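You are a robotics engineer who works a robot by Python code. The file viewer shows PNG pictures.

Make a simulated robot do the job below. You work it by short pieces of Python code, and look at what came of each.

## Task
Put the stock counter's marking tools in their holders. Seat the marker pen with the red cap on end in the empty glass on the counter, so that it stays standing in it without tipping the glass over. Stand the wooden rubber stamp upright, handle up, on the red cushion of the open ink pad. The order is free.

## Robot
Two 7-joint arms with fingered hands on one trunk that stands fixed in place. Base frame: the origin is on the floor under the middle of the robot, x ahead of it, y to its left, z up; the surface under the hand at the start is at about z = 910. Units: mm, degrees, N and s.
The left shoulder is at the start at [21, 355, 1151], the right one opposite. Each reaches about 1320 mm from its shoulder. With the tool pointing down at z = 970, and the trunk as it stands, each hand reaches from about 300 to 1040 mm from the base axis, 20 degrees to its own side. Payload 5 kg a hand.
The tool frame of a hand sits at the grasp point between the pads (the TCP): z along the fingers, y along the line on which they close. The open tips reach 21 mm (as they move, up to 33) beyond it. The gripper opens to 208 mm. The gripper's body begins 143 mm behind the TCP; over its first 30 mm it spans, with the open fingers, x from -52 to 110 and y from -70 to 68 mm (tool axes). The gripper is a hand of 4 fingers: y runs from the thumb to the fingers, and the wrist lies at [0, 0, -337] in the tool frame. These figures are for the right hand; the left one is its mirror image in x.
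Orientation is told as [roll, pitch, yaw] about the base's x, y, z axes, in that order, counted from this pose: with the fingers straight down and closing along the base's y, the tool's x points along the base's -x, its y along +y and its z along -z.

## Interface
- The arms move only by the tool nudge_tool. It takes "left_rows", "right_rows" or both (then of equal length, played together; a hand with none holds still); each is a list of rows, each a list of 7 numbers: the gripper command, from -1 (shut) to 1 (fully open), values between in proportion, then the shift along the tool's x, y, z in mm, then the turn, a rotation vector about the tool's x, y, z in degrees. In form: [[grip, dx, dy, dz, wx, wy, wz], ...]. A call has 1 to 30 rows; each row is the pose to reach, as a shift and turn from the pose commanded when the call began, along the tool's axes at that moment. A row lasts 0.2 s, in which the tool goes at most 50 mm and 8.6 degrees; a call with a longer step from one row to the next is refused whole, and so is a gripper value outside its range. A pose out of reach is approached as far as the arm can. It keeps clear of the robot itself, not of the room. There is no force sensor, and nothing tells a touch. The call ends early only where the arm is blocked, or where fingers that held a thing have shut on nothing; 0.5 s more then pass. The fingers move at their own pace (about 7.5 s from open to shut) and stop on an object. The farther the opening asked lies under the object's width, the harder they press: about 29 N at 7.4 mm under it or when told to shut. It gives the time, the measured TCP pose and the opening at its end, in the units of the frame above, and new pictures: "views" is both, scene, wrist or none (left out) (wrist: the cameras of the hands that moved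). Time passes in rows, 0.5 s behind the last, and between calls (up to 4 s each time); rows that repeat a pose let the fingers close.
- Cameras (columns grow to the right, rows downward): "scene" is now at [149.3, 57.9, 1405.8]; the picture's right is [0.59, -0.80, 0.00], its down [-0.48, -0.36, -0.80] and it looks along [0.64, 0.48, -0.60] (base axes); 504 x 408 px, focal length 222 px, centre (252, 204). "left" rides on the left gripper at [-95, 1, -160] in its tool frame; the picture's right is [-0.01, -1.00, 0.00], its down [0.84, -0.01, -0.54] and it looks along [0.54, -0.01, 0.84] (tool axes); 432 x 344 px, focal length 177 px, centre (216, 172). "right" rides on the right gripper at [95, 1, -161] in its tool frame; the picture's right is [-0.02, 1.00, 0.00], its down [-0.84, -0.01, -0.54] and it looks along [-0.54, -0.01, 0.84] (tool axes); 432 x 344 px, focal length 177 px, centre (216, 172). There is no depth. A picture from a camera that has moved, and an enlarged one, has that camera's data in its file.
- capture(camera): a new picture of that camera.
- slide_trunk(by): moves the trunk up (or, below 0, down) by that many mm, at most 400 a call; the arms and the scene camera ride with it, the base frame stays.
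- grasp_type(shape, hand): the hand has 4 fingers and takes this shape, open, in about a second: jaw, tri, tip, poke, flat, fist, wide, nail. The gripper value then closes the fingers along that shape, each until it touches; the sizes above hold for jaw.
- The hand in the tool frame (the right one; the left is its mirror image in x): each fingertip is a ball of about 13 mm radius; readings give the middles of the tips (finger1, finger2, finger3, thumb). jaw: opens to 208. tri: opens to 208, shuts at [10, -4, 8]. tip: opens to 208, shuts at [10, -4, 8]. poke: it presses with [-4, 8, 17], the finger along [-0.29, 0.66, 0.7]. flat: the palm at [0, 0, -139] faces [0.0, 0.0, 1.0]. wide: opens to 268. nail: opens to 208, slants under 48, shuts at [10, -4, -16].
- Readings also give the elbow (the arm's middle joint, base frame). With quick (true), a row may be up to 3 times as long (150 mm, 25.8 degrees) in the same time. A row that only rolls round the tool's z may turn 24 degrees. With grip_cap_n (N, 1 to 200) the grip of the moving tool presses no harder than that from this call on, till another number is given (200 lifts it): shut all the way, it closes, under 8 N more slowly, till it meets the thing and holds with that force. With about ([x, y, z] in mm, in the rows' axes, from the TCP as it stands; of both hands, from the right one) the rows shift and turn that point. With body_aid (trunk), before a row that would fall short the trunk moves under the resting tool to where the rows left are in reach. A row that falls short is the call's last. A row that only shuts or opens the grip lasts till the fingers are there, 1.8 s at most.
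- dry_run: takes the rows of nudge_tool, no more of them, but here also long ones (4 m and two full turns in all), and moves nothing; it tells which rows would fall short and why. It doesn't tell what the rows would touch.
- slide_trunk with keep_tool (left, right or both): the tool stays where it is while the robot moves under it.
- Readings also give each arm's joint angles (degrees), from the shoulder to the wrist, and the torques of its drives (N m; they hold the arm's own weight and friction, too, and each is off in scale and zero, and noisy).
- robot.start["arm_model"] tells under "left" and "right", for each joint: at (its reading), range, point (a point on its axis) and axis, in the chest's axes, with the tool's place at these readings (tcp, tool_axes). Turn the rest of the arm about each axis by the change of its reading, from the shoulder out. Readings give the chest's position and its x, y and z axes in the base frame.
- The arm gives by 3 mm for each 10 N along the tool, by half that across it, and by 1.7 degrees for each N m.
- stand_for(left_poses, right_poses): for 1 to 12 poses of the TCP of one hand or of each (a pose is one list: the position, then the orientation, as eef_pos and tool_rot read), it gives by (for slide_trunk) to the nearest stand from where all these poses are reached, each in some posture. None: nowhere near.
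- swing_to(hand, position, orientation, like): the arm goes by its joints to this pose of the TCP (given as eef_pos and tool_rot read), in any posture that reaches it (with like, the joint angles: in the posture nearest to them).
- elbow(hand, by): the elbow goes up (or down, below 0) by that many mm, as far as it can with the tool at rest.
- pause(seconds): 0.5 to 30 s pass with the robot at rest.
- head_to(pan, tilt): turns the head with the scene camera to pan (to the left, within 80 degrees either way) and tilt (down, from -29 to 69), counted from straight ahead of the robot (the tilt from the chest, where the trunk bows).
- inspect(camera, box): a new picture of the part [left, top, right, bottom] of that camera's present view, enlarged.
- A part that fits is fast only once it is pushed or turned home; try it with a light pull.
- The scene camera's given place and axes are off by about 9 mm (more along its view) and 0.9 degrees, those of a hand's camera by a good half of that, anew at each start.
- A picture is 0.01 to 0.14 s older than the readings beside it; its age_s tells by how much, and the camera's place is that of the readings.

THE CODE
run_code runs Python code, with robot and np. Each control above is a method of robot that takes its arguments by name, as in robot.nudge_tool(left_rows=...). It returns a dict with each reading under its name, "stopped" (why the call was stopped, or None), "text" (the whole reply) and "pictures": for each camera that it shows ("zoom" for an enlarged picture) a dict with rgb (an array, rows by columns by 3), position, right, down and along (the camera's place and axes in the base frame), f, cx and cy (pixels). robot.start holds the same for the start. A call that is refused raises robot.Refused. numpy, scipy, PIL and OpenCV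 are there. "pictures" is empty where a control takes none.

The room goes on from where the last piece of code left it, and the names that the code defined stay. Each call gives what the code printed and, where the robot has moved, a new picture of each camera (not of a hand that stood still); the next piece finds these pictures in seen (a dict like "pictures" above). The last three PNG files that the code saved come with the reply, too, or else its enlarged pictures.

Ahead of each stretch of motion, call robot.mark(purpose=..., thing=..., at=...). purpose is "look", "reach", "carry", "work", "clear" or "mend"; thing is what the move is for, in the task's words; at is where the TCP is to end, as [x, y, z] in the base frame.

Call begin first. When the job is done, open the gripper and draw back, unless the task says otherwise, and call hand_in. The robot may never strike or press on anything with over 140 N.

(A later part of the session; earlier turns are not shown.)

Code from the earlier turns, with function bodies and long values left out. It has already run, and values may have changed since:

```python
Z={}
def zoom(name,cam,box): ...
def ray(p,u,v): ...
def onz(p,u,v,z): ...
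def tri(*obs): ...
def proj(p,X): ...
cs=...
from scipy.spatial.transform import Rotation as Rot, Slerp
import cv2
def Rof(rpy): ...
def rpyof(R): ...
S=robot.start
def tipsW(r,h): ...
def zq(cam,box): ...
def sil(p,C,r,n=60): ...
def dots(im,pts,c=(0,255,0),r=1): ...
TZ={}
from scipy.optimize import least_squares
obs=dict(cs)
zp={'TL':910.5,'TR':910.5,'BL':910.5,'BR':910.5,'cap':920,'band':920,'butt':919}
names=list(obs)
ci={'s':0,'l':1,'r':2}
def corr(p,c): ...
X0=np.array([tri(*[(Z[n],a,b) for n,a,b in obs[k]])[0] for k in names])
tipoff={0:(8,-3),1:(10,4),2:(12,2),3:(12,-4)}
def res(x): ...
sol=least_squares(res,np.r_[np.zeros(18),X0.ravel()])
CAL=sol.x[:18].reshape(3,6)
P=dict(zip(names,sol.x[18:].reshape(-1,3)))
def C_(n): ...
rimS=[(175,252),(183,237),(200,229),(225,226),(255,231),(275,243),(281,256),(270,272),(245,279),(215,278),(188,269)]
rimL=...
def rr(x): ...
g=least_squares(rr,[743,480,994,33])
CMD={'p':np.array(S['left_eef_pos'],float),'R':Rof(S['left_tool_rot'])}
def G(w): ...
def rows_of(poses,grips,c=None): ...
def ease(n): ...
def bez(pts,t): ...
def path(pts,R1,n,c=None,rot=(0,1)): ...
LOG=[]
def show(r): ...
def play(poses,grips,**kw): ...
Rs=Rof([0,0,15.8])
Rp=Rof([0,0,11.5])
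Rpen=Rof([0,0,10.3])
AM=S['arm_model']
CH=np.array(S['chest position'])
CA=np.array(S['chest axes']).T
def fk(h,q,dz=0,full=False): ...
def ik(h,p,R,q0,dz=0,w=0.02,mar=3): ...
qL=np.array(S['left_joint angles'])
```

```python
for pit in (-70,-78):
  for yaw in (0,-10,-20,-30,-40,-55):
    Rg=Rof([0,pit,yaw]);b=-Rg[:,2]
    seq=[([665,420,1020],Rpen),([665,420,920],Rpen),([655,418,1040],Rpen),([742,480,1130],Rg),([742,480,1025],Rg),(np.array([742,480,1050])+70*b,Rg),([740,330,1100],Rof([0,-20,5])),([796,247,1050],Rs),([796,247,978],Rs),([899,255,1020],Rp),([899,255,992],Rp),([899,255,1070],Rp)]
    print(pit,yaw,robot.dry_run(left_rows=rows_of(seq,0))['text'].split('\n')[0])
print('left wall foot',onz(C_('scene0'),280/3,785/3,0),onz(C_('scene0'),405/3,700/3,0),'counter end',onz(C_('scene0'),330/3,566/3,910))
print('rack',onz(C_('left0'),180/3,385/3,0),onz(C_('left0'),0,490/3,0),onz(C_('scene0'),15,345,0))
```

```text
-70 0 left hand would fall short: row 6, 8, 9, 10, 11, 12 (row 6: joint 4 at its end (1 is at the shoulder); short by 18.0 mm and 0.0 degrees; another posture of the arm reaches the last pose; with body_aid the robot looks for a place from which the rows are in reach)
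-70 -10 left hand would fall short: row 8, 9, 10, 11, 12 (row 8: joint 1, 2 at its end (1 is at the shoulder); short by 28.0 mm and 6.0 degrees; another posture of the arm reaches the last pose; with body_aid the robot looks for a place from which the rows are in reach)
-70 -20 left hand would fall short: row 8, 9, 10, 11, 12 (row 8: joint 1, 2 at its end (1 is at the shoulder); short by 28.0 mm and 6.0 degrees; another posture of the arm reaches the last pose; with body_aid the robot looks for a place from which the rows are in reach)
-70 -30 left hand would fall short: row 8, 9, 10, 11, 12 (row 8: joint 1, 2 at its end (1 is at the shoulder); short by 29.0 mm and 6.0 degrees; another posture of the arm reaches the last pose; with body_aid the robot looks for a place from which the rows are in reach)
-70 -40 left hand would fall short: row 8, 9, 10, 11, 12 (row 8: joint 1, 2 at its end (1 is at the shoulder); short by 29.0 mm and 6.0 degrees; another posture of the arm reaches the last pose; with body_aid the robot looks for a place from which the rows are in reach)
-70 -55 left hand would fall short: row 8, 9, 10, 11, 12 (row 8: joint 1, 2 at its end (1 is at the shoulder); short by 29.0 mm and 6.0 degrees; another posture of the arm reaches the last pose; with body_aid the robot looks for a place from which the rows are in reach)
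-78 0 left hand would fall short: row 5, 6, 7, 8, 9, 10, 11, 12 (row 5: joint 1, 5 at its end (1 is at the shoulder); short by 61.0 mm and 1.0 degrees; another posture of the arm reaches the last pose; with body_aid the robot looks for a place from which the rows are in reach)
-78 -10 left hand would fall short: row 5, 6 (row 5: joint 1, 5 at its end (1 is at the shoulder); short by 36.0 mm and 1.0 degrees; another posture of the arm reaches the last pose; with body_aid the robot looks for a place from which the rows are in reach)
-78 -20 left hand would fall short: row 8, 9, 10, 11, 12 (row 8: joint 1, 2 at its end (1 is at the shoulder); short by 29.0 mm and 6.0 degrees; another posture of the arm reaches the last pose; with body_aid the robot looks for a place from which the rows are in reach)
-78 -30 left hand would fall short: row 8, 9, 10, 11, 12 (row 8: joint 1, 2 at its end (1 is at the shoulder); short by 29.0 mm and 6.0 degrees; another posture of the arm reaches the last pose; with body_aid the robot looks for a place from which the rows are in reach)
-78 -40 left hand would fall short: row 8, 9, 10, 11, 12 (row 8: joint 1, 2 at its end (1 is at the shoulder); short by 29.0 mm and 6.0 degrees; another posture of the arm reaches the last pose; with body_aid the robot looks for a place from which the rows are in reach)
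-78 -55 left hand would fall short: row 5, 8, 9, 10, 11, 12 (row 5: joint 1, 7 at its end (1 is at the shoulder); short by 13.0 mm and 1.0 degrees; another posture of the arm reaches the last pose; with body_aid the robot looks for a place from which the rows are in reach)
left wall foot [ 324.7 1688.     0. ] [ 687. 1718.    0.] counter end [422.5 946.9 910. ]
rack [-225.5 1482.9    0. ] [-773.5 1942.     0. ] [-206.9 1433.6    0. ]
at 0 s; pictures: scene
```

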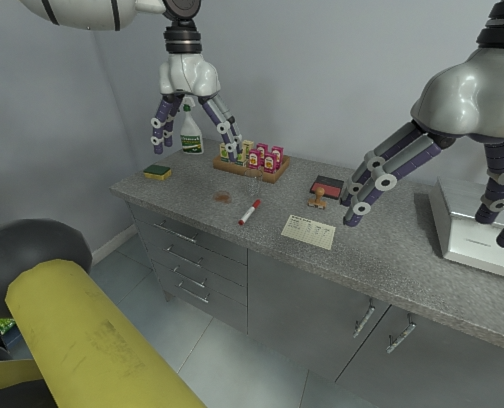

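```python
u=(P['cap']-P['butt']);u[2]=0;Lpen=np.linalg.norm(u);u/=Lpen
pin=P['cap']-22*u
pre=pin-Rpen@np.array([-10,-4,0])-12*u;pre[2]=1005
print(Lpen,pin,pre)
robot.mark(purpose='reach',thing='marker pen with the red cap',at=[float(v) for v in pre])
r=robot.grasp_type(shape='nail',hand='left');show(r)
ps=path([[620,470,1100],pre+[-8,0,50],pre],Rpen,28)
r=play(ps,G(36),views='both')
```

```text
134.80737275545928 [674.7 419.1 920.1] [ 652.3  419.1 1005. ]
stopped None
time_s 0.9
left_eef_pos [578.4, 570.1, 1123.3]
left_tool_rot [0.0, 0.0, 24.2]
left_width 207.9
left_fingertips [[-29.1, 117.2, 6.9], [28.6, 117.0, 8.3], [29.2, -116.1, 8.2], [-29.4, -117.2, 8.2]]
left_joint angles [-14.1, 130.2, 22.8, 102.2, -51.3, 85.8, -41.7]
left_joint torques [37.24, 30.33, 25.49, -15.61, 0.17, 0.02, -0.01]
left_elbow [136.3, 735.9, 1472.2]
cmd [ 652.3  419.1 1005. ] [ 0.   0.  10.3]
stopped None
time_s 6.8
left_eef_pos [652.4, 419.2, 1005.3]
left_tool_rot [-0.2, 0.0, 10.5]
left_width 35.7
left_fingertips [[-29.1, 31.5, -16.0], [29.4, 31.0, -15.0], [28.6, -30.8, -15.5], [-29.4, -31.4, -16.3]]
left_joint angles [-38.2, 135.6, 41.4, 103.9, -57.6, 76.3, -39.3]
left_joint torques [49.92, 15.55, 26.99, -13.9, 0.2, -0.13, -0.03]
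left_elbow [279.8, 693.3, 1431.7]
at 7 s; pictures: scene, left
```

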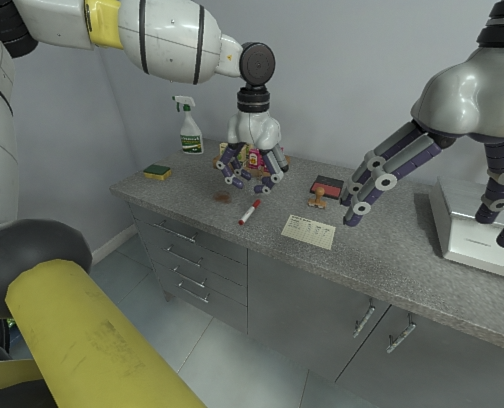

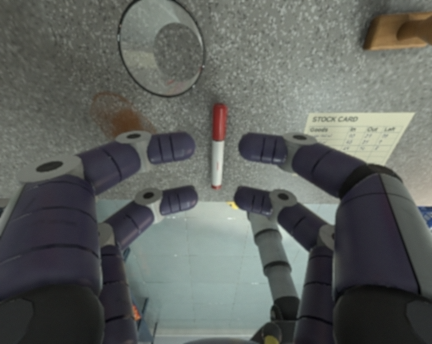

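```python
Z['left1']=seen['left'];RD={'left1':r}
zoom('s6','scene',[208,135,298,230]);zoom('l5','left',[160,95,280,200]);zoom('l6','left',[100,0,226,104]);
```

```text
s6 {'position': array([ 149.3,   58.1, 1405.4]), 'right': array([ 0.6, -0.8,  0. ]), 'down': array([-0.5, -0.4, -0.8]), 'along': array([ 0.6,  0.5, -0.6]), 'f': np.float64(952.8), 'cx': np.float64(247.7), 'cy': np.float64(296.3), 'age_s': np.float64(0.054), 'rgb': (408, 504, 3)}
l5 {'position': array([ 745.4,  437.8, 1164.2]), 'right': array([ 0.2, -1. ,  0. ]), 'down': array([-0.8, -0.2,  0.5]), 'along': array([-0.5, -0.1, -0.8]), 'f': np.float64(579.2), 'cx': np.float64(202.9), 'cy': np.float64(252.3), 'age_s': np.float64(0.039), 'rgb': (344, 432, 3)}
l6 {'position': array([ 745.4,  437.8, 1164.2]), 'right': array([ 0.2, -1. ,  0. ]), 'down': array([-0.8, -0.2,  0.5]), 'along': array([-0.5, -0.1, -0.8]), 'f': np.float64(584.7), 'cx': np.float64(391.3), 'cy': np.float64(568.9), 'age_s': np.float64(0.039), 'rgb': (344, 432, 3)}
at 7 s; pictures: s6.png, l5.png, l6.png
```

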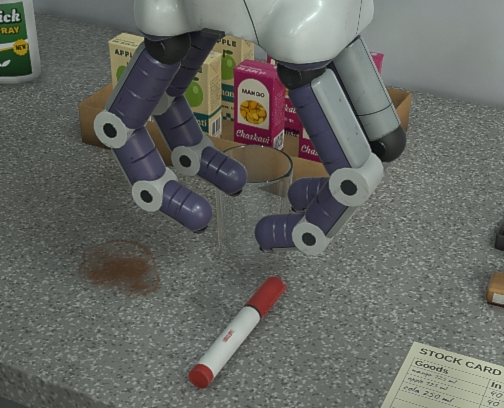

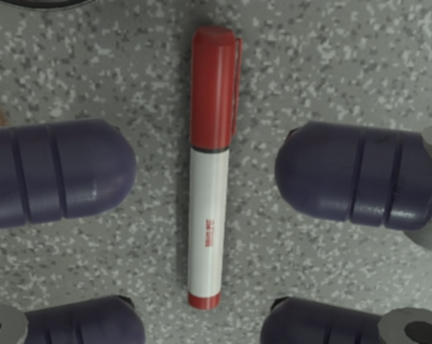

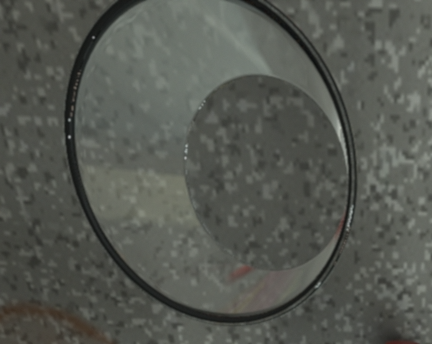

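```python
def rect(p,cx,cy,half,z=910,s=0.5,gray=True):
    n=int(2*half/s);xs=cx-half+s*np.arange(n);ys=cy-half+s*np.arange(n)
    X,Y=np.meshgrid(xs,ys);uv=proj(p,np.stack([X,Y,np.full_like(X,z)],-1)).astype(np.float32)-0.5
    im=cv2.cvtColor(p['rgb'],cv2.COLOR_RGB2GRAY) if gray else p['rgb']
    H,W=im.shape[:2];ok=(uv[...,0]>=0)&(uv[...,0]<W)&(uv[...,1]>=0)&(uv[...,1]<H)
    return cv2.remap(im,uv[...,0],uv[...,1],cv2.INTER_LINEAR,borderValue=110),ok.mean()
def match(pa,pb,x,y,h=12,m=10):
    a,oa=rect(pa,x,y,h);b,ob=rect(pb,x,y,h+m)
    if oa<.98 or ob<.7: return None
    c=cv2.matchTemplate(b,a,cv2.TM_CCOEFF_NORMED);_,v,_,l=cv2.minMaxLoc(c)
    return np.array(l)*.5-m,round(v,2)
Z['l7']=zq('left',[150,60,290,172]);Z['l8']=zq('left',[200,0,340,112]);Z['l9']=zq('left',[295,90,420,190])
for x,y in [(690,450),(690,390),(660,385),(660,445),(720,400),(750,400),(780,410),(740,360),(780,360),(590,430),(590,380),(700,350)]:
    print(x,y,[match(C_('l1'),C_(n),x,y) for n in ('l5','l7','l8')])
for nm,a,b in (('cap',215,30),('band',210,148),('butt',204,301),('bl',190,200),('br',226,200),('cl',191,100),('cr',234,100)):
    print(nm,onz(C_('l5'),a,b,919.5),onz(Z['l5'],a,b,919.5))
T=tipsW(r,'left');print('tip mid proj',proj(C_('l5'),(T[0]+T[3])/2),proj(C_('l5'),(T[1]+T[2])/2),'seen 205.5, 203')
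rim6=[(70,135),(84,215),(135,288),(190,314),(235,318),(300,300),(343,240),(353,170),(338,95),(295,28),(120,6),(85,60)]
def rr(x):
    return [np.linalg.norm(onz(C_(n),a,b,x[2])[:2]-x[:2])-x[3] for n,pts in (('l6',rim6),('l3',rimL)) for a,b in pts]
g=least_squares(rr,[743,480,994,33]);print(g.x,np.round(g.fun,1))
bot6=[(185,155),(201,104),(250,74),(305,92),(340,145),(335,240),(280,270),(215,235)];bot3=[(152,111),(185,102),(215,118),(229,165),(217,215),(185,255)]
def rb(x):
    return [np.linalg.norm(onz(C_(n),a,b,x[2])[:2]-x[:2])-x[3] for n,pts in (('l6',bot6),('l3',bot3)) for a,b in pts]
gb=least_squares(rb,[743,480,915,28]);print(gb.x,np.round(gb.fun,1))
for pit in (70,):
  for yaw in (80,100,115,130,145):
    Rg=Rof([0,pit,yaw]);b=-Rg[:,2];Rs2=Rof([0,0,105.8]);Rp2=Rof([0,0,101.5])
    seq=[([565,400,960],Rpen),([565,400,912],Rpen),([565,400,1000],Rpen),([742,480,1170],Rg),([742,480,1050],Rg),(np.array([742,480,1070])+70*b,Rg),([760,380,1130],Rof([0,20,105])),([815,220,1050],Rs2),([815,220,978],Rs2),([915,225,1020],Rp2),([915,225,992],Rp2),([915,225,1070],Rp2)]
    print(pit,yaw,robot.dry_run(left_rows=rows_of(seq,0))['text'].split('\n')[0])
    q,e=ik('left',np.array([742,480,1050]),Rg,np.array([-30,100,40,110,-40,40,30.]));print('   ',q,e,fk('left',q,full=True)[2][3])
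```

```text
690 450 [(array([-1.5,  1.5]), 0.71), (array([-1.5,  1.5]), 0.76), None]
690 390 [(array([-1.5,  1.5]), 0.82), (array([-1.5,  1.5]), 0.82), None]
660 385 [(array([ 4.5, 10. ]), 0.51), (array([ 4.5, 10. ]), 0.51), None]
660 445 [(array([-1.5,  1.5]), 0.84), (array([-1.5,  1.5]), 0.84), None]
720 400 [None, (array([-1.5,  1.5]), 0.94), (array([-1.5,  1.5]), 0.94)]
750 400 [None, None, (array([-1.5,  1. ]), 0.33)]
780 410 [None, None, (array([-10. ,   8.5]), 0.23)]
740 360 [None, (array([-1.5,  1.5]), 0.93), (array([-1.5,  1.5]), 0.92)]
780 360 [None, None, (array([-1.5,  1. ]), 0.92)]
590 430 [(array([-1.5,  2. ]), 0.92), (array([-1.5,  2. ]), 0.88), None]
590 380 [(array([-5.5,  7. ]), 0.83), None, None]
700 350 [(array([-1.5,  1.5]), 0.86), (array([-1.5,  1.5]), 0.86), None]
cap [696.2 424.2 919.5] [696.9 422.2 919.5]
band [646.5 416.  919.5] [646.9 413.9 919.5]
butt [561.5 401.7 919.5] [561.6 399.4 919.5]
bl [619.  420.  919.5] [619.3 417.9 919.5]
br [622.3 403.3 919.5] [622.7 401.1 919.5]
cl [666.3 428.4 919.5] [666.8 426.4 919.5]
cr [669.9 410.4 919.5] [670.4 408.3 919.5]
tip mid proj [208.6 170.7] [204.9 335.4] seen 205.5, 203
[740.8 480.9 997.   32.9] [-0.6  1.   1.8  0.1 -0.8  0.2  0.2  0.1  0.3  0.2 -0.8 -1.4 -0.2  0.6
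  0.1 -0.1  0.   0.6  0.6 -0.2 -0.2 -0.8 -0.6 -0.1]
[740.4 480.6 925.4  27.2] [ 0.5  0.7  0.6  0.1 -0.6  0.9  0.2 -0.9 -1.2  0.2  0.2 -0.5 -0.2  0. ]
70 80 left hand would fall short: row 8, 9, 10, 11, 12 (row 8: joint 1, 2 at its end (1 is at the shoulder); short by 58.0 mm and 7.0 degrees; another posture of the arm reaches the last pose; with body_aid the robot looks for a place from which the rows are in reach)
    [-63.  130.4  36.5  58.8   9.3  96.8 -20.6] 0.037979944417011705 [ 343.9  729.5 1281.4]
70 100 left hand would fall short: row 8, 9, 10, 11, 12 (row 8: joint 1, 2 at its end (1 is at the shoulder); short by 58.0 mm and 7.0 degrees; another posture of the arm reaches the last pose; with body_aid the robot looks for a place from which the rows are in reach)
    [-60.5 111.9  50.7  80.5  -5.4  70.2  -3.5] 0.014267038841699761 [ 221.3  817.7 1236.9]
70 115 left hand would fall short: row 8, 9, 10, 11, 12 (row 8: joint 1, 2 at its end (1 is at the shoulder); short by 59.0 mm and 7.0 degrees; another posture of the arm reaches the last pose; with body_aid the robot looks for a place from which the rows are in reach)
    [-50.3 103.1  44.4  95.  -12.1  50.7   7. ] 0.010708972118951979 [ 146.2  846.  1220.6]
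70 130 left hand would fall short: row 8, 9, 10, 11, 12 (row 8: joint 1, 2 at its end (1 is at the shoulder); short by 58.0 mm and 7.0 degrees; another posture of the arm reaches the last pose; with body_aid the robot looks for a place from which the rows are in reach)
    [-38.   95.4  36.5 108.3 -30.1  32.5  27.7] 0.003524351805394235 [  87.8  860.8 1188.2]
70 145 every row is in reach
    [-34.2  89.8  36.2 120.2 -76.8  22.2  76.8] 0.03181535438917043 [  57.   865.2 1151.2]
at 7 s; pictures: scene, 051_zoom.png, 052_zoom.png, 053_zoom.png
```

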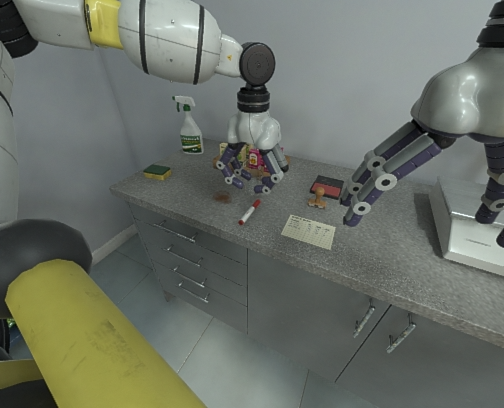

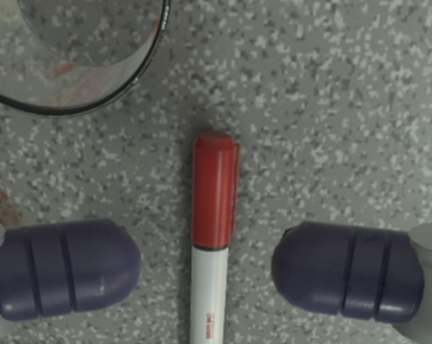

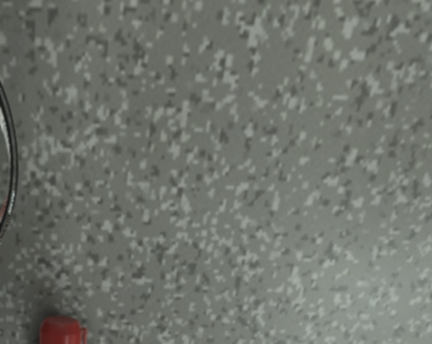

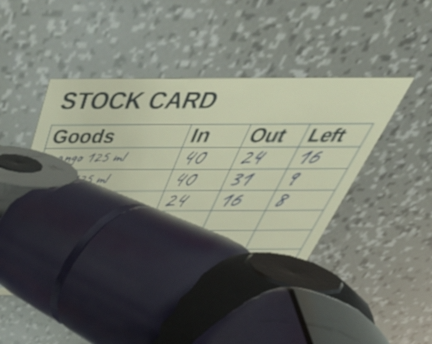

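```python
butt=np.array([562.5,400.4,918.7]);capend=np.array([696.3,423.3,919.2]);u=(capend-butt);u[2]=0;u/=np.linalg.norm(u)
Rpen=Rof([0,0,9.7]);gp=butt+30*u-Rpen@np.array([-29,0,0]);gp[2]=915
robot.mark(purpose='reach',thing='marker pen with the red cap',at=[float(gp[0]),float(gp[1]),910.])
r=play(path([gp+[10,2,65],gp+[0,0,40],gp],Rpen,11),G(29),views='both')
Z['left2']=r['pictures']['left'];RD['left2']=r
zoom('s7','scene',[205,180,285,245]);zoom('l10','left',[160,90,280,200]);
```

```text
cmd [563.5 400.6 915. ] [0.  0.  9.7]
stopped None
time_s 9.4
left_eef_pos [564.7, 400.0, 916.0]
left_tool_rot [-0.1, -0.1, 9.6]
left_width 26.7
left_fingertips [[-29.3, 27.5, -17.2], [29.0, 26.3, -15.7], [29.8, -27.1, -16.6], [-28.5, -27.2, -16.0]]
left_joint angles [-37.4, 131.3, 37.1, 120.1, -65.4, 68.0, -29.2]
left_joint torques [43.22, 15.06, 25.33, -9.94, 0.07, -0.08, -0.03]
left_elbow [260.3, 721.6, 1412.9]
s7 {'position': array([ 149.2,   58. , 1406.1]), 'right': array([ 0.6, -0.8,  0. ]), 'down': array([-0.5, -0.4, -0.8]), 'along': array([ 0.6,  0.5, -0.6]), 'f': np.float64(1392.6), 'cx': np.float64(295.9), 'cy': np.float64(150.6), 'age_s': np.float64(0.027), 'rgb': (408, 504, 3)}
l10 {'position': array([ 657.6,  416.3, 1075.6]), 'right': array([ 0.2, -1. ,  0. ]), 'down': array([-0.8, -0.2,  0.5]), 'along': array([-0.5, -0.1, -0.8]), 'f': np.float64(552.9), 'cx': np.float64(203.5), 'cy': np.float64(256.4), 'age_s': np.float64(0.045), 'rgb': (344, 432, 3)}
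at 9 s; pictures: scene, left, s7.png, l10.png
```

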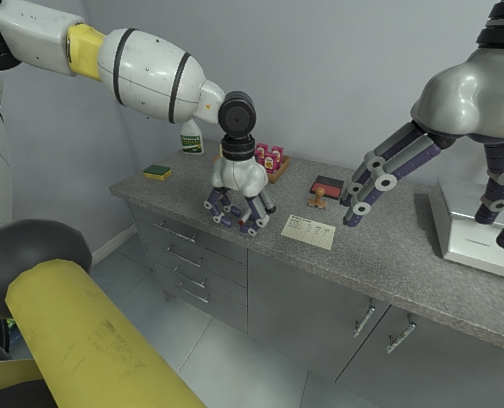

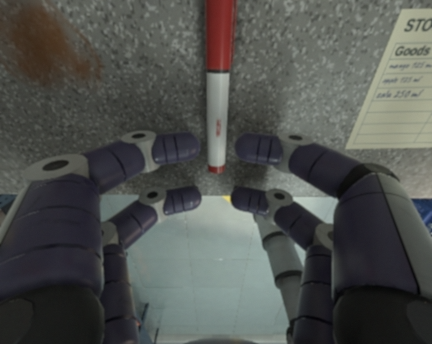

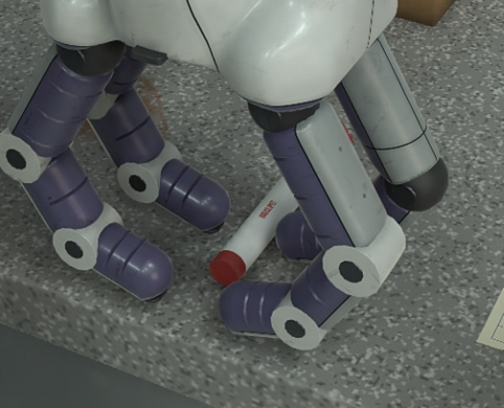

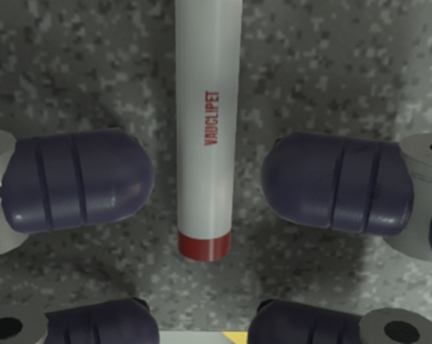

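```python
Z['l11']=zq('left',[235,0,385,120]);Z['l12']=zq('left',[60,0,210,120]);Z['l13']=zq('left',[320,0,432,150])
def matchz(pa,pb,x,y,z,h=10,m=6):
    a,oa=rect(pa,x,y,h,z,.25);b,ob=rect(pb,x,y,h+m,z,.25)
    if oa<.98 or ob<.7: return None
    c=cv2.matchTemplate(b,a,cv2.TM_CCOEFF_NORMED);_,v,_,l=cv2.minMaxLoc(c)
    return np.array(l)*.25-m,round(v,2)
for a,b,pts in (('l1','l11',[(640,385),(665,375),(650,350),(680,340),(690,320)]),('l7','l11',[(670,385),(680,350),(690,330)]),('l1','l12',[(620,440),(640,470),(620,500),(650,450),(630,510)]),('l7','l12',[(655,440),(655,470),(650,490)])):
    for x,y in pts:
        m=matchz(C_(a),C_(b),x,y,910)
        if m and m[1]>.7:
            X,e=tri((C_(a),*proj(C_(a),[x,y,910])),(C_(b),*proj(C_(b),[x+m[0][0],y+m[0][1],910])));print(a,b,x,y,m,X,e)
print(onz(C_('l10'),204,250,919),tipsW(r,'left'))
```

```text
l1 l11 665 375 (array([0.2, 0. ]), 0.84) [665.1 375.1 910.2] [0.1, 0.1]
l1 l11 680 340 (array([ 0.2, -0.2]), 0.88) [680.2 339.7 909.8] [0.2, 0.2]
l1 l11 690 320 (array([ 0.2, -0.2]), 0.87) [690.1 320.  910.2] [0.2, 0.2]
l7 l11 670 385 (array([ 1.8, -1.5]), 0.88) [671.3 385.2 914.5] [0.7, 0.7]
l7 l11 680 350 (array([ 1.8, -1.8]), 0.96) [681.1 351.  914.8] [0.7, 0.7]
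l1 l12 620 440 (array([0.2, 0.5]), 0.86) [620.2 440.4 910.7] [0.2, 0.2]
l1 l12 640 470 (array([0.2, 1. ]), 0.73) [640.2 470.5 911.4] [0.1, 0.1]
l1 l12 650 450 (array([0.5, 0.5]), 0.8) [650.3 450.3 910.8] [0.3, 0.3]
l1 l12 630 510 (array([0.2, 1.5]), 0.82) [630.3 510.5 911.7] [0.2, 0.2]
l7 l12 655 440 (array([ 1.8, -1.2]), 0.95) [656.5 439.2 913.2] [0.9, 0.9]
l7 l12 655 470 (array([ 2. , -0.8]), 0.78) [656.6 468.9 913.4] [0.8, 0.8]
l7 l12 650 490 (array([ 2. , -0.8]), 0.77) [651.6 488.7 912.9] [0.8, 0.8]
[562.1 400.4 919. ] [[589.  432.  933.2]
 [531.7 421.1 931.6]
 [539.8 368.3 932.6]
 [597.3 378.  932.1]]
at 9 s; pictures: 064_zoom.png, 065_zoom.png, 066_zoom.png
```

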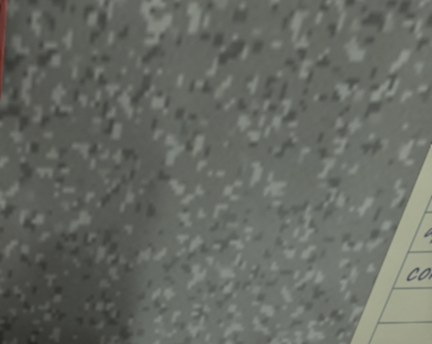

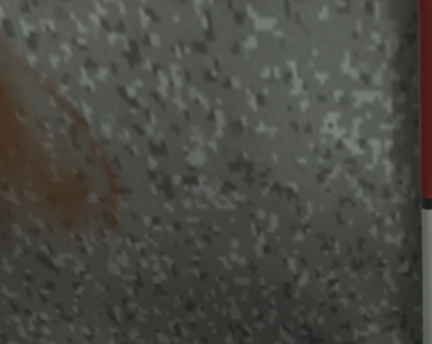

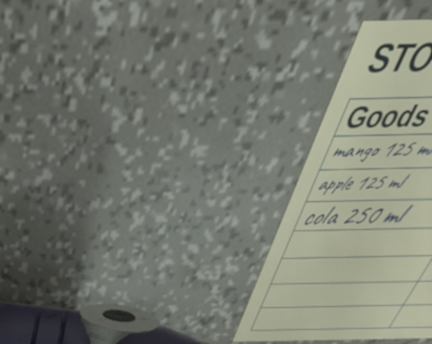

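```python
p0=CMD['p'].copy()
r=play([(p0+[-0.3,0.2,-d],Rpen) for d in (3.5,6.5,8.5)],G(29))
print(tipsW(r,'left'))
```

```text
cmd [563.2 400.8 906.5] [0.  0.  9.7]
stopped None
time_s 10.3
left_eef_pos [564.1, 401.5, 907.9]
left_tool_rot [-0.1, -0.1, 9.6]
left_width 26.7
left_fingertips [[-29.3, 27.5, -17.2], [29.0, 26.3, -15.7], [29.8, -27.1, -16.6], [-28.5, -27.2, -16.0]]
left_joint angles [-37.9, 131.3, 36.7, 120.4, -66.0, 67.3, -29.0]
left_joint torques [42.35, 15.8, 25.27, -10.02, 0.12, -0.13, 0.09]
left_elbow [262.4, 722.7, 1412.9]
[[588.4 433.5 925.1]
 [531.1 422.6 923.5]
 [539.2 369.8 924.5]
 [596.7 379.5 924. ]]
at 10 s; pictures: scene, left
```

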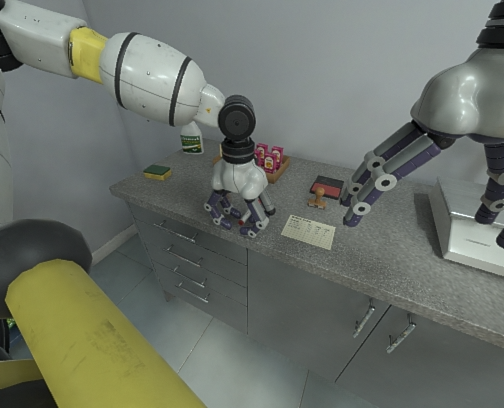

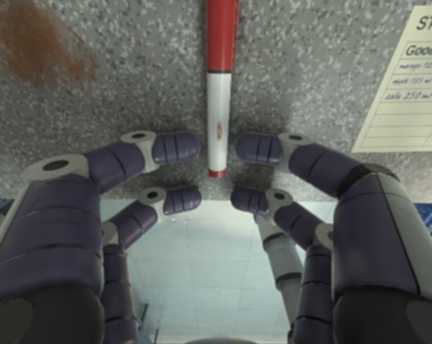

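```python
p0=CMD['p'].copy()
r=play([(p0+[0,-0.3,-2.5],Rpen)],G(29))
print(tipsW(r,'left'))
zoom('s8','scene',[212,195,268,240]);zoom('l14','left',[170,110,270,220]);
```

```text
cmd [563.2 400.5 904. ] [0.  0.  9.7]
stopped None
time_s 10.8
left_eef_pos [564.8, 400.8, 908.3]
left_tool_rot [-0.1, -0.1, 9.6]
left_width 26.9
left_fingertips [[-29.3, 27.5, -17.2], [29.0, 26.3, -15.7], [29.8, -27.1, -16.6], [-28.5, -27.2, -16.0]]
left_joint angles [-38.0, 131.5, 36.7, 120.4, -66.1, 67.2, -28.9]
left_joint torques [39.82, 15.95, 24.03, -8.91, 0.49, -0.7, 0.18]
left_elbow [261.0, 722.8, 1411.3]
[[589.1 432.8 925.5]
 [531.8 421.9 923.9]
 [539.9 369.1 924.9]
 [597.4 378.8 924.4]]
s8 {'position': array([ 149. ,   57.8, 1406.3]), 'right': array([ 0.6, -0.8,  0. ]), 'down': array([-0.5, -0.4, -0.8]), 'along': array([ 0.6,  0.5, -0.6]), 'f': np.float64(1996.7), 'cx': np.float64(360.0), 'cy': np.float64(82.5), 'age_s': np.float64(0.031), 'rgb': (408, 504, 3)}
l14 {'position': array([ 656.9,  416.9, 1068.2]), 'right': array([ 0.2, -1. , -0. ]), 'down': array([-0.8, -0.2,  0.5]), 'along': array([-0.5, -0.1, -0.8]), 'f': np.float64(552.9), 'cx': np.float64(203.5), 'cy': np.float64(193.9), 'age_s': np.float64(0.048), 'rgb': (344, 432, 3)}
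at 11 s; pictures: scene, s8.png, l14.png
```

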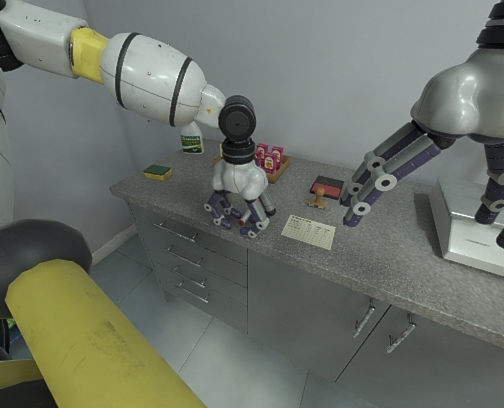

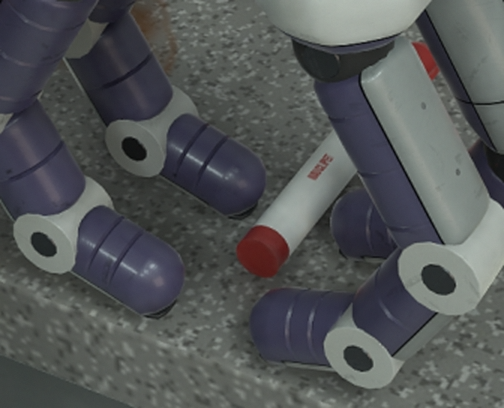

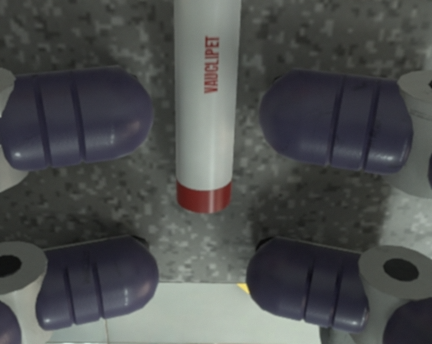

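```python
p0=CMD['p']+[0,0,1.3]
r=play([(p0,Rpen)]*3,-1,grip_cap_n=5)
zoom('s8','scene',[212,195,268,240]);zoom('l14','left',[170,110,270,220]);
```

```text
cmd [563.2 400.5 905.3] [0.  0.  9.7]
stopped None
time_s 11.9
left_eef_pos [565.0, 400.5, 908.1]
left_tool_rot [-0.2, -0.1, 9.6]
left_width 13.9
left_fingertips [[-29.5, 19.6, -15.5], [29.6, 16.1, -16.1], [29.1, -15.2, -16.4], [-29.1, -21.5, -15.9]]
left_joint angles [-38.0, 131.4, 36.7, 120.4, -66.0, 67.1, -28.9]
left_joint torques [40.15, 15.87, 23.72, -9.79, 0.16, 0.06, 0.13]
left_elbow [263.4, 720.6, 1411.3]
s8 {'position': array([ 149.2,   57.8, 1406.1]), 'right': array([ 0.6, -0.8,  0. ]), 'down': array([-0.5, -0.4, -0.8]), 'along': array([ 0.6,  0.5, -0.6]), 'f': np.float64(1996.7), 'cx': np.float64(360.0), 'cy': np.float64(82.5), 'age_s': np.float64(0.05), 'rgb': (408, 504, 3)}
l14 {'position': array([ 657.1,  416.9, 1068. ]), 'right': array([ 0.2, -1. ,  0. ]), 'down': array([-0.8, -0.2,  0.5]), 'along': array([-0.5, -0.1, -0.8]), 'f': np.float64(552.9), 'cx': np.float64(203.5), 'cy': np.float64(193.9), 'age_s': np.float64(0.034), 'rgb': (344, 432, 3)}
at 12 s; pictures: scene, left, s8.png, l14.png
```

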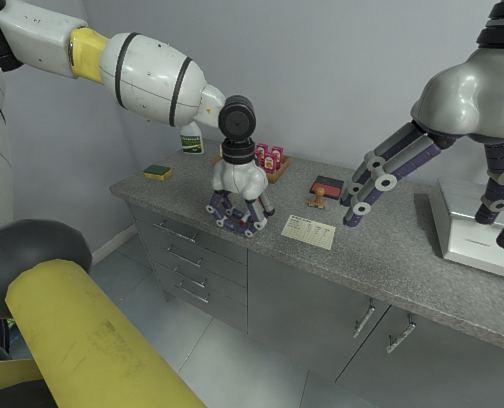

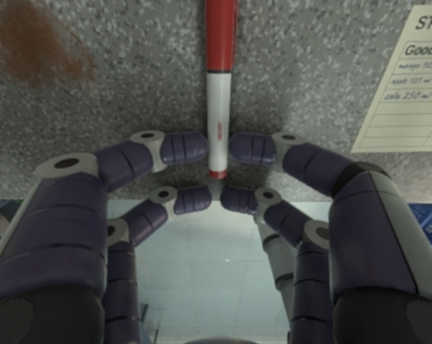

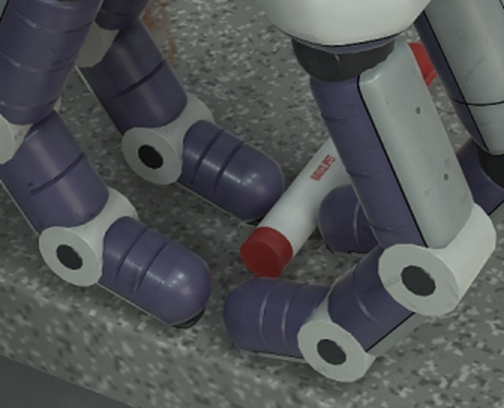

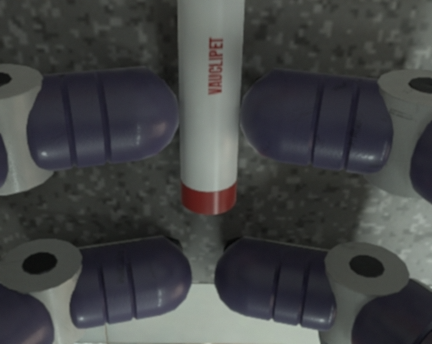

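```python
robot.mark(purpose='carry',thing='marker pen with the red cap',at=[750.,474.,1055.])
p0=CMD['p'].copy()
r=play([(p0+[0,0,d],Rpen) for d in (5,12,20,28,36,44,52)],-1,views='both')
zoom('s8','scene',[205,170,285,235]);zoom('l14','left',[130,0,300,220]);
```

```text
cmd [563.2 400.5 957.3] [0.  0.  9.7]
stopped None
time_s 13.8
left_eef_pos [564.6, 401.1, 957.5]
left_tool_rot [-0.2, -0.2, 9.6]
left_width 0.1
left_fingertips [[-28.9, 11.7, -15.6], [29.4, 10.7, -15.5], [28.9, -11.0, -15.1], [-28.5, -10.7, -15.7]]
left_joint angles [-34.7, 130.9, 38.9, 118.9, -62.4, 71.8, -30.6]
left_joint torques [41.13, 16.96, 25.62, -12.0, 0.1, 0.14, 0.1]
left_elbow [242.3, 722.8, 1423.8]
s8 {'position': array([ 149.1,   57.7, 1406.1]), 'right': array([ 0.6, -0.8,  0. ]), 'down': array([-0.5, -0.4, -0.8]), 'along': array([ 0.6,  0.5, -0.6]), 'f': np.float64(1392.6), 'cx': np.float64(295.9), 'cy': np.float64(213.4), 'age_s': np.float64(0.021), 'rgb': (408, 504, 3)}
l14 {'position': array([ 657.1,  417.1, 1117.7]), 'right': array([ 0.2, -1. ,  0. ]), 'down': array([-0.8, -0.2,  0.5]), 'along': array([-0.5, -0.1, -0.8]), 'f': np.float64(276.4), 'cx': np.float64(217.6), 'cy': np.float64(268.9), 'age_s': np.float64(0.039), 'rgb': (344, 432, 3)}
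at 14 s; pictures: scene, left, s8.png, l14.png
```

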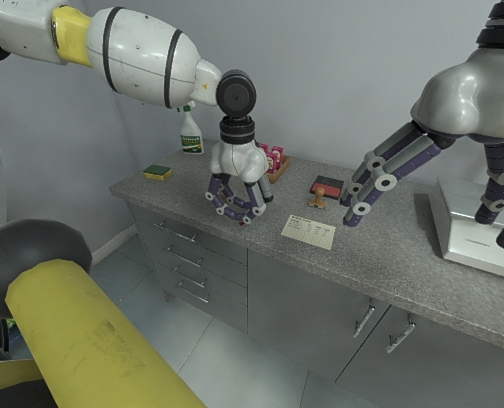

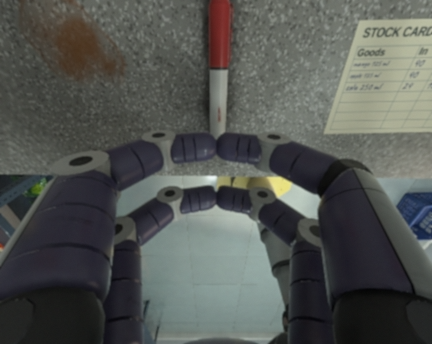

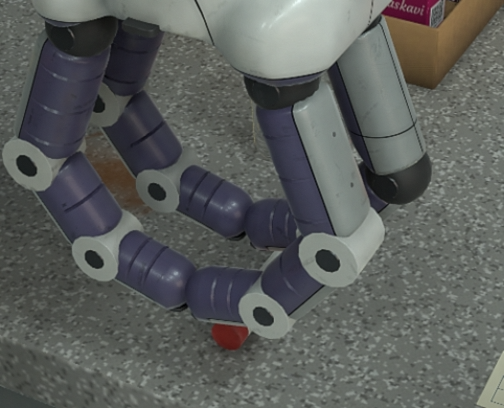

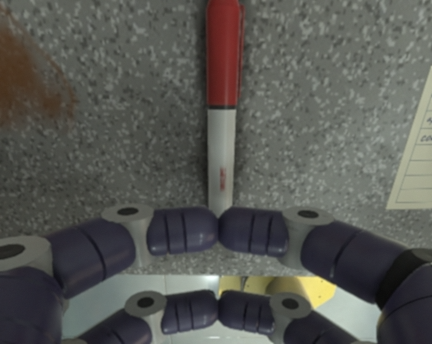

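```python
print(r['text'])
print('before', onz(corr(LOG[-2][1]['pictures'].get('left',Z['l10']),CAL[1]),204,250,919))
print('band now',onz(C_('l14'),222.5,108,927),'band before',onz(C_('l5'),210,151,927),onz(C_('left2'),219,72,927))
zoom('l15','left',[170,0,270,140]);zoom('s9','scene',[335,185,385,235]);zoom('s10','scene',[215,190,270,232])
```

```text
time_s: 13.8
left_eef_pos: [564.6, 401.1, 957.5]
left_tool_rot: [-0.2, -0.2, 9.6]
left_width: 0.1
left_shape: nail
left_fingertips: [[-28.9, 11.7, -15.6], [29.4, 10.7, -15.5], [28.9, -11.0, -15.1], [-28.5, -10.7, -15.7]]
left_joint angles: [-34.7, 130.9, 38.9, 118.9, -62.4, 71.8, -30.6]
left_joint torques: [41.13, 16.96, 25.62, -12.0, 0.1, 0.14, 0.1]
left_elbow: [242.3, 722.8, 1423.8]
right_eef_pos: [571.3, 0.4, 1148.7]
right_tool_rot: [0.0, 0.1, 24.3]
right_width: 207.8
right_shape: jaw
right_fingertips: [[28.9, 116.2, 9.4], [-29.0, 115.6, 9.3], [-29.5, -115.7, 8.5], [29.3, -117.2, 7.7]]
right_joint angles: [107.3, 12.7, -72.1, 91.9, -71.4, 110.2, 151.0]
right_joint torques: [56.63, 0.62, 21.68, -9.76, -0.55, 0.02, -0.47]
right_elbow: [498.8, -432.2, 1309.3]
left joints allow a turn about the tool's z of: [140.0, -210.0]
trunk travel left (down, up): [-529.0, 92.0]
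chest position: [0.7, 0.0, 1151.8]
chest axes: [[1.0, 0.0, -0.0025], [0.0, 1.0, 0.0002], [0.0025, -0.0002, 1.0]]
head pan, tilt: [36.5, 36.8]
before [562.1 400.4 919. ]
band now [650.1 414.1 927. ] band before [648.1 416.4 927. ] [649.8 414.3 927. ]
l15 {'position': array([ 657.1,  417.1, 1117.7]), 'right': array([ 0.2, -1. ,  0. ]), 'down': array([-0.8, -0.2,  0.5]), 'along': array([-0.5, -0.1, -0.8]), 'f': np.float64(434.4), 'cx': np.float64(206.2), 'cy': np.float64(422.6), 'age_s': np.float64(0.039), 'rgb': (344, 432, 3)}
s9 {'position': array([ 149.1,   57.7, 1406.1]), 'right': array([ 0.6, -0.8,  0. ]), 'down': array([-0.5, -0.4, -0.8]), 'along': array([ 0.6,  0.5, -0.6]), 'f': np.float64(1810.4), 'cx': np.float64(-629.3), 'cy': np.float64(155.0), 'age_s': np.float64(0.021), 'rgb': (408, 504, 3)}
s10 {'position': array([ 149.1,   57.7, 1406.1]), 'right': array([ 0.6, -0.8,  0. ]), 'down': array([-0.5, -0.4, -0.8]), 'along': array([ 0.6,  0.5, -0.6]), 'f': np.float64(2033.0), 'cx': np.float64(339.1), 'cy': np.float64(139.9), 'age_s': np.float64(0.021), 'rgb': (408, 504, 3)}
at 14 s; pictures: l15.png, s9.png, s10.png
```

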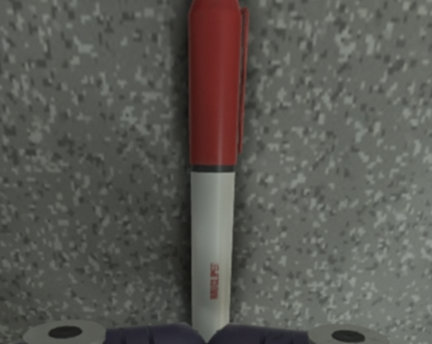

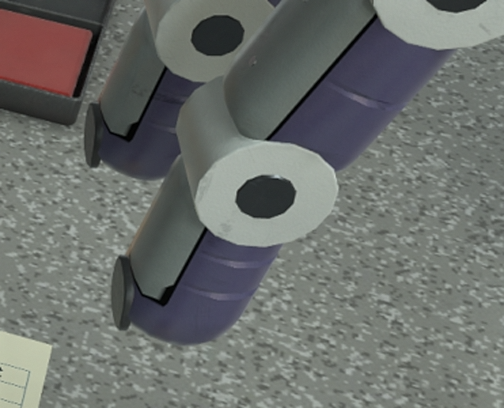

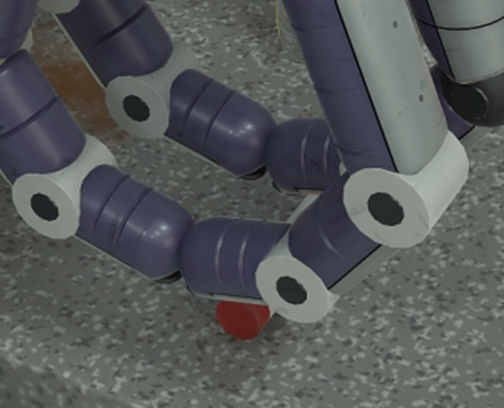

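```python
a=onz(C_('l15'),212.5,180,918.6);b=onz(C_('l15'),211,310,918.6);print(a,b,np.degrees(np.arctan2(*(a-b)[1::-1])))
v=np.array([-u[1],u[0],0]);print('lateral',(a-butt)@v,(b-butt)@v)
butt2=butt+v*((b-butt)@v)
gp=butt2+40*u+[-1.2,-0.2,0];gp[2]=935
robot.mark(purpose='mend',thing='marker pen with the red cap',at=[float(gp[0]),float(gp[1]),931.])
r=play(path([[gp[0],gp[1],975]],Rpen,4),G(29))
r=robot.grasp_type(shape='jaw',hand='left');show(r)
```

```text
[646.2 413.8 918.6] [594.3 404.5 918.6] 10.094671224925392
lateral -0.92734678456189 -1.2792053853471212
cmd [600.9 405.7 975. ] [0.  0.  9.7]
stopped None
time_s 15.1
left_eef_pos [602.9, 408.0, 975.5]
left_tool_rot [0.0, 0.0, 9.6]
left_width 29.3
left_fingertips [[-28.6, 26.9, -16.9], [28.8, 27.7, -16.2], [29.6, -27.9, -14.4], [-29.1, -27.1, -15.7]]
left_joint angles [-36.3, 133.1, 39.8, 112.6, -60.2, 73.3, -34.7]
left_joint torques [45.54, 15.86, 26.4, -12.64, 0.17, -0.01, 0.0]
left_elbow [260.6, 709.0, 1432.6]
stopped None
time_s 16.0
left_eef_pos [602.6, 407.8, 975.8]
left_tool_rot [0.0, -0.2, 9.7]
left_width 197.5
left_fingertips [[-28.7, 115.1, 9.6], [29.0, 114.8, 9.2], [29.1, -114.5, 9.1], [-29.1, -116.4, 8.7]]
left_joint angles [-36.2, 133.1, 39.8, 112.8, -60.3, 73.2, -34.5]
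left_joint torques [44.69, 15.76, 26.2, -11.92, 0.09, 0.08, 0.04]
left_elbow [259.6, 709.9, 1430.1]
at 16 s; pictures: scene, left
```

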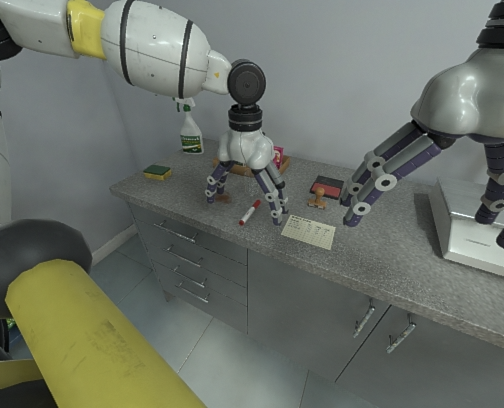

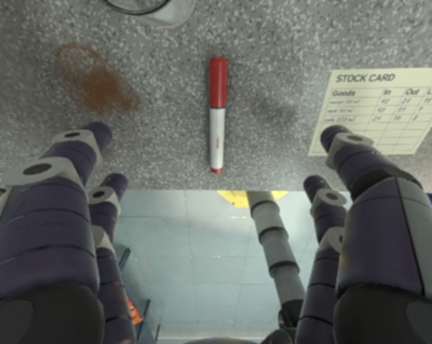

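```python
r=play(path([[gp[0]-0.3,gp[1]-0.8,946]],Rpen,30),G(28),grip_cap_n=30,views='both')
print(tipsW(r,'left'))
zoom('s8','scene',[212,180,282,236]);zoom('l14','left',[160,90,280,210]);
```

```text
cmd [600.6 404.9 946. ] [0.  0.  9.7]
stopped None
time_s 24.9
left_eef_pos [600.2, 405.1, 946.3]
left_tool_rot [0.0, -0.2, 9.7]
left_width 27.0
left_fingertips [[-29.3, 27.0, 8.0], [28.6, 26.5, 7.6], [28.4, -27.6, 9.4], [-28.7, -27.5, 9.5]]
left_joint angles [-37.8, 133.3, 38.6, 114.1, -62.1, 70.5, -33.5]
left_joint torques [45.25, 16.13, 26.54, -11.55, 0.13, 0.11, 0.12]
left_elbow [267.0, 712.1, 1421.8]
[[624.6 436.7 938.4]
 [567.6 426.4 938.6]
 [576.9 373.1 936.8]
 [633.2 382.8 936.9]]
s8 {'position': array([ 149.2,   57.9, 1406.1]), 'right': array([ 0.6, -0.8,  0. ]), 'down': array([-0.5, -0.4, -0.8]), 'along': array([ 0.6,  0.5, -0.6]), 'f': np.float64(1597.4), 'cx': np.float64(288.0), 'cy': np.float64(175.2), 'age_s': np.float64(0.052), 'rgb': (408, 504, 3)}
l14 {'position': array([ 693.3,  421.3, 1106. ]), 'right': array([ 0.2, -1. ,  0. ]), 'down': array([-0.8, -0.2,  0.5]), 'along': array([-0.5, -0.1, -0.8]), 'f': np.float64(506.8), 'cx': np.float64(204.5), 'cy': np.float64(235.1), 'age_s': np.float64(0.036), 'rgb': (344, 432, 3)}
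at 25 s; pictures: scene, left, s8.png, l14.png
```

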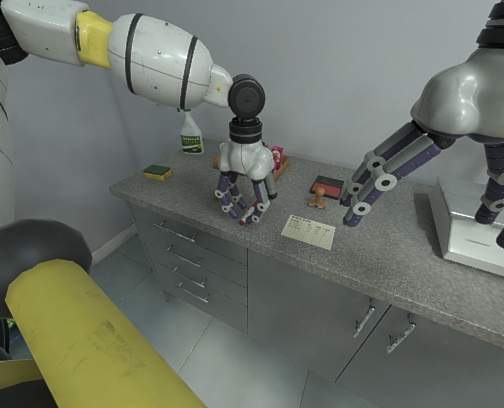

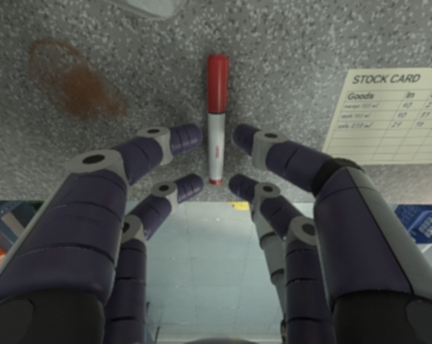

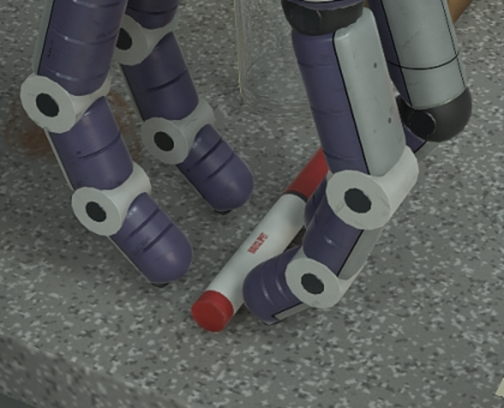

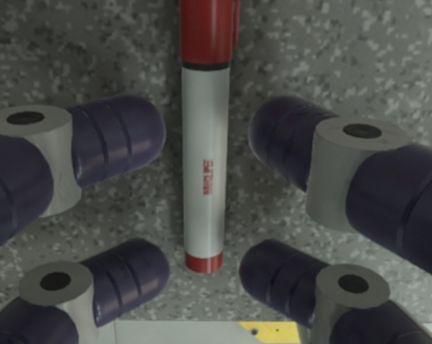

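```python
Rpen2=Rof([-0.7,0.1,9.9])
r=play(path([CMD['p']+1.5*u+[0,0.5,-15.5]],Rpen2,5),G(28))
print(tipsW(r,'left'))
zoom('s8','scene',[218,190,274,235]);zoom('l14','left',[160,90,280,210]);
```

```text
cmd [602.1 405.6 930.5] [-0.7  0.1  9.9]
stopped None
time_s 26.3
left_eef_pos [602.8, 406.6, 933.4]
left_tool_rot [-0.5, -0.2, 10.2]
left_width 28.9
left_fingertips [[-29.3, 27.0, 8.0], [28.6, 26.5, 7.6], [28.7, -27.2, 6.9], [-29.0, -26.7, 8.6]]
left_joint angles [-38.6, 133.1, 38.1, 114.2, -62.7, 69.3, -33.1]
left_joint torques [40.96, 16.47, 24.38, -10.78, 0.12, -0.18, 0.07]
left_elbow [272.0, 710.7, 1418.6]
[[626.9 438.3 925.3]
 [570.  427.6 925.5]
 [579.4 374.7 926.6]
 [636.1 385.4 925.1]]
s8 {'position': array([ 149. ,   57.8, 1406.2]), 'right': array([ 0.6, -0.8,  0. ]), 'down': array([-0.5, -0.4, -0.8]), 'along': array([ 0.6,  0.5, -0.6]), 'f': np.float64(1996.7), 'cx': np.float64(306.0), 'cy': np.float64(127.5), 'age_s': np.float64(0.052), 'rgb': (408, 504, 3)}
l14 {'position': array([ 696.3,  424.7, 1093.6]), 'right': array([ 0.2, -1. ,  0. ]), 'down': array([-0.8, -0.2,  0.5]), 'along': array([-0.5, -0.1, -0.8]), 'f': np.float64(506.8), 'cx': np.float64(204.5), 'cy': np.float64(235.1), 'age_s': np.float64(0.036), 'rgb': (344, 432, 3)}
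at 26 s; pictures: scene, left, s8.png, l14.png
```

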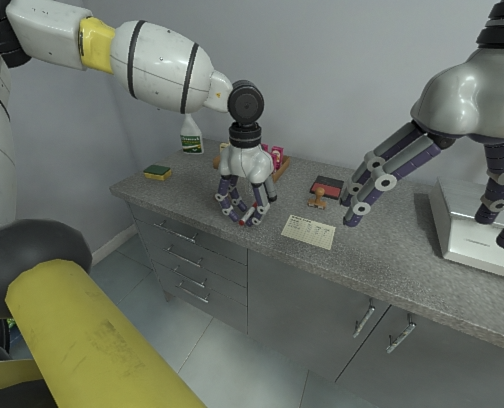

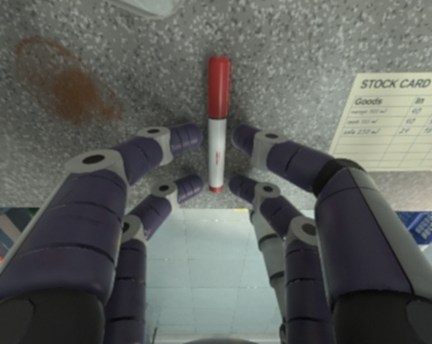

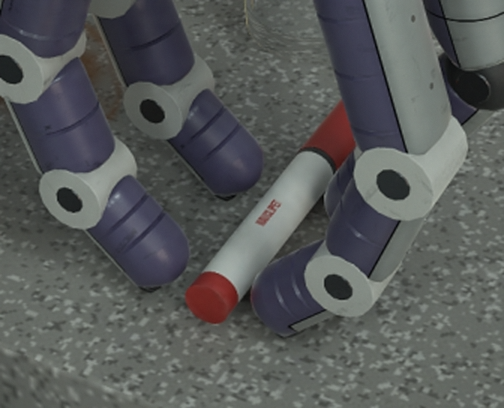

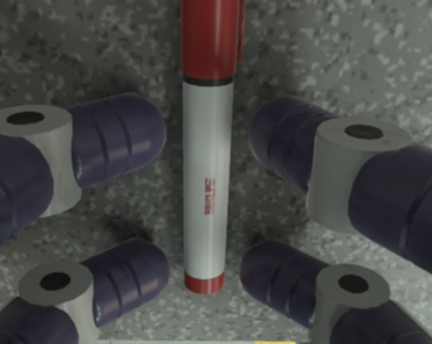

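```python
p0=CMD['p']+[0,0,0.5]
r=play([(p0,Rpen2)]*6,-1,grip_cap_n=8)
print(tipsW(r,'left'))
zoom('s8','scene',[218,190,274,235]);zoom('l14','left',[160,90,280,210]);
```

```text
cmd [602.1 405.6 931. ] [-0.7  0.1  9.9]
stopped None
time_s 28.4
left_eef_pos [603.1, 405.4, 932.1]
left_tool_rot [-0.6, -0.2, 10.2]
left_width 14.0
left_fingertips [[-29.1, 18.0, 8.8], [29.2, 17.7, 6.8], [28.9, -16.9, 7.1], [-29.2, -18.6, 7.0]]
left_joint angles [-38.7, 133.0, 38.1, 114.2, -62.7, 69.1, -33.1]
left_joint torques [42.78, 15.85, 24.09, -9.88, 0.09, 0.24, -0.05]
left_elbow [272.6, 712.3, 1418.9]
[[628.6 428.2 923.2]
 [571.3 417.6 925. ]
 [577.7 383.6 925.1]
 [635.2 392.2 925.4]]
s8 {'position': array([ 149.1,   57.7, 1406.1]), 'right': array([ 0.6, -0.8,  0. ]), 'down': array([-0.5, -0.4, -0.8]), 'along': array([ 0.6,  0.5, -0.6]), 'f': np.float64(1996.7), 'cx': np.float64(306.0), 'cy': np.float64(127.5), 'age_s': np.float64(0.041), 'rgb': (408, 504, 3)}
l14 {'position': array([ 695.3,  425.3, 1093.1]), 'right': array([ 0.2, -1. ,  0. ]), 'down': array([-0.8, -0.2,  0.5]), 'along': array([-0.5, -0.1, -0.8]), 'f': np.float64(506.8), 'cx': np.float64(204.5), 'cy': np.float64(235.1), 'age_s': np.float64(0.025), 'rgb': (344, 432, 3)}
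at 28 s; pictures: scene, left, s8.png, l14.png
```

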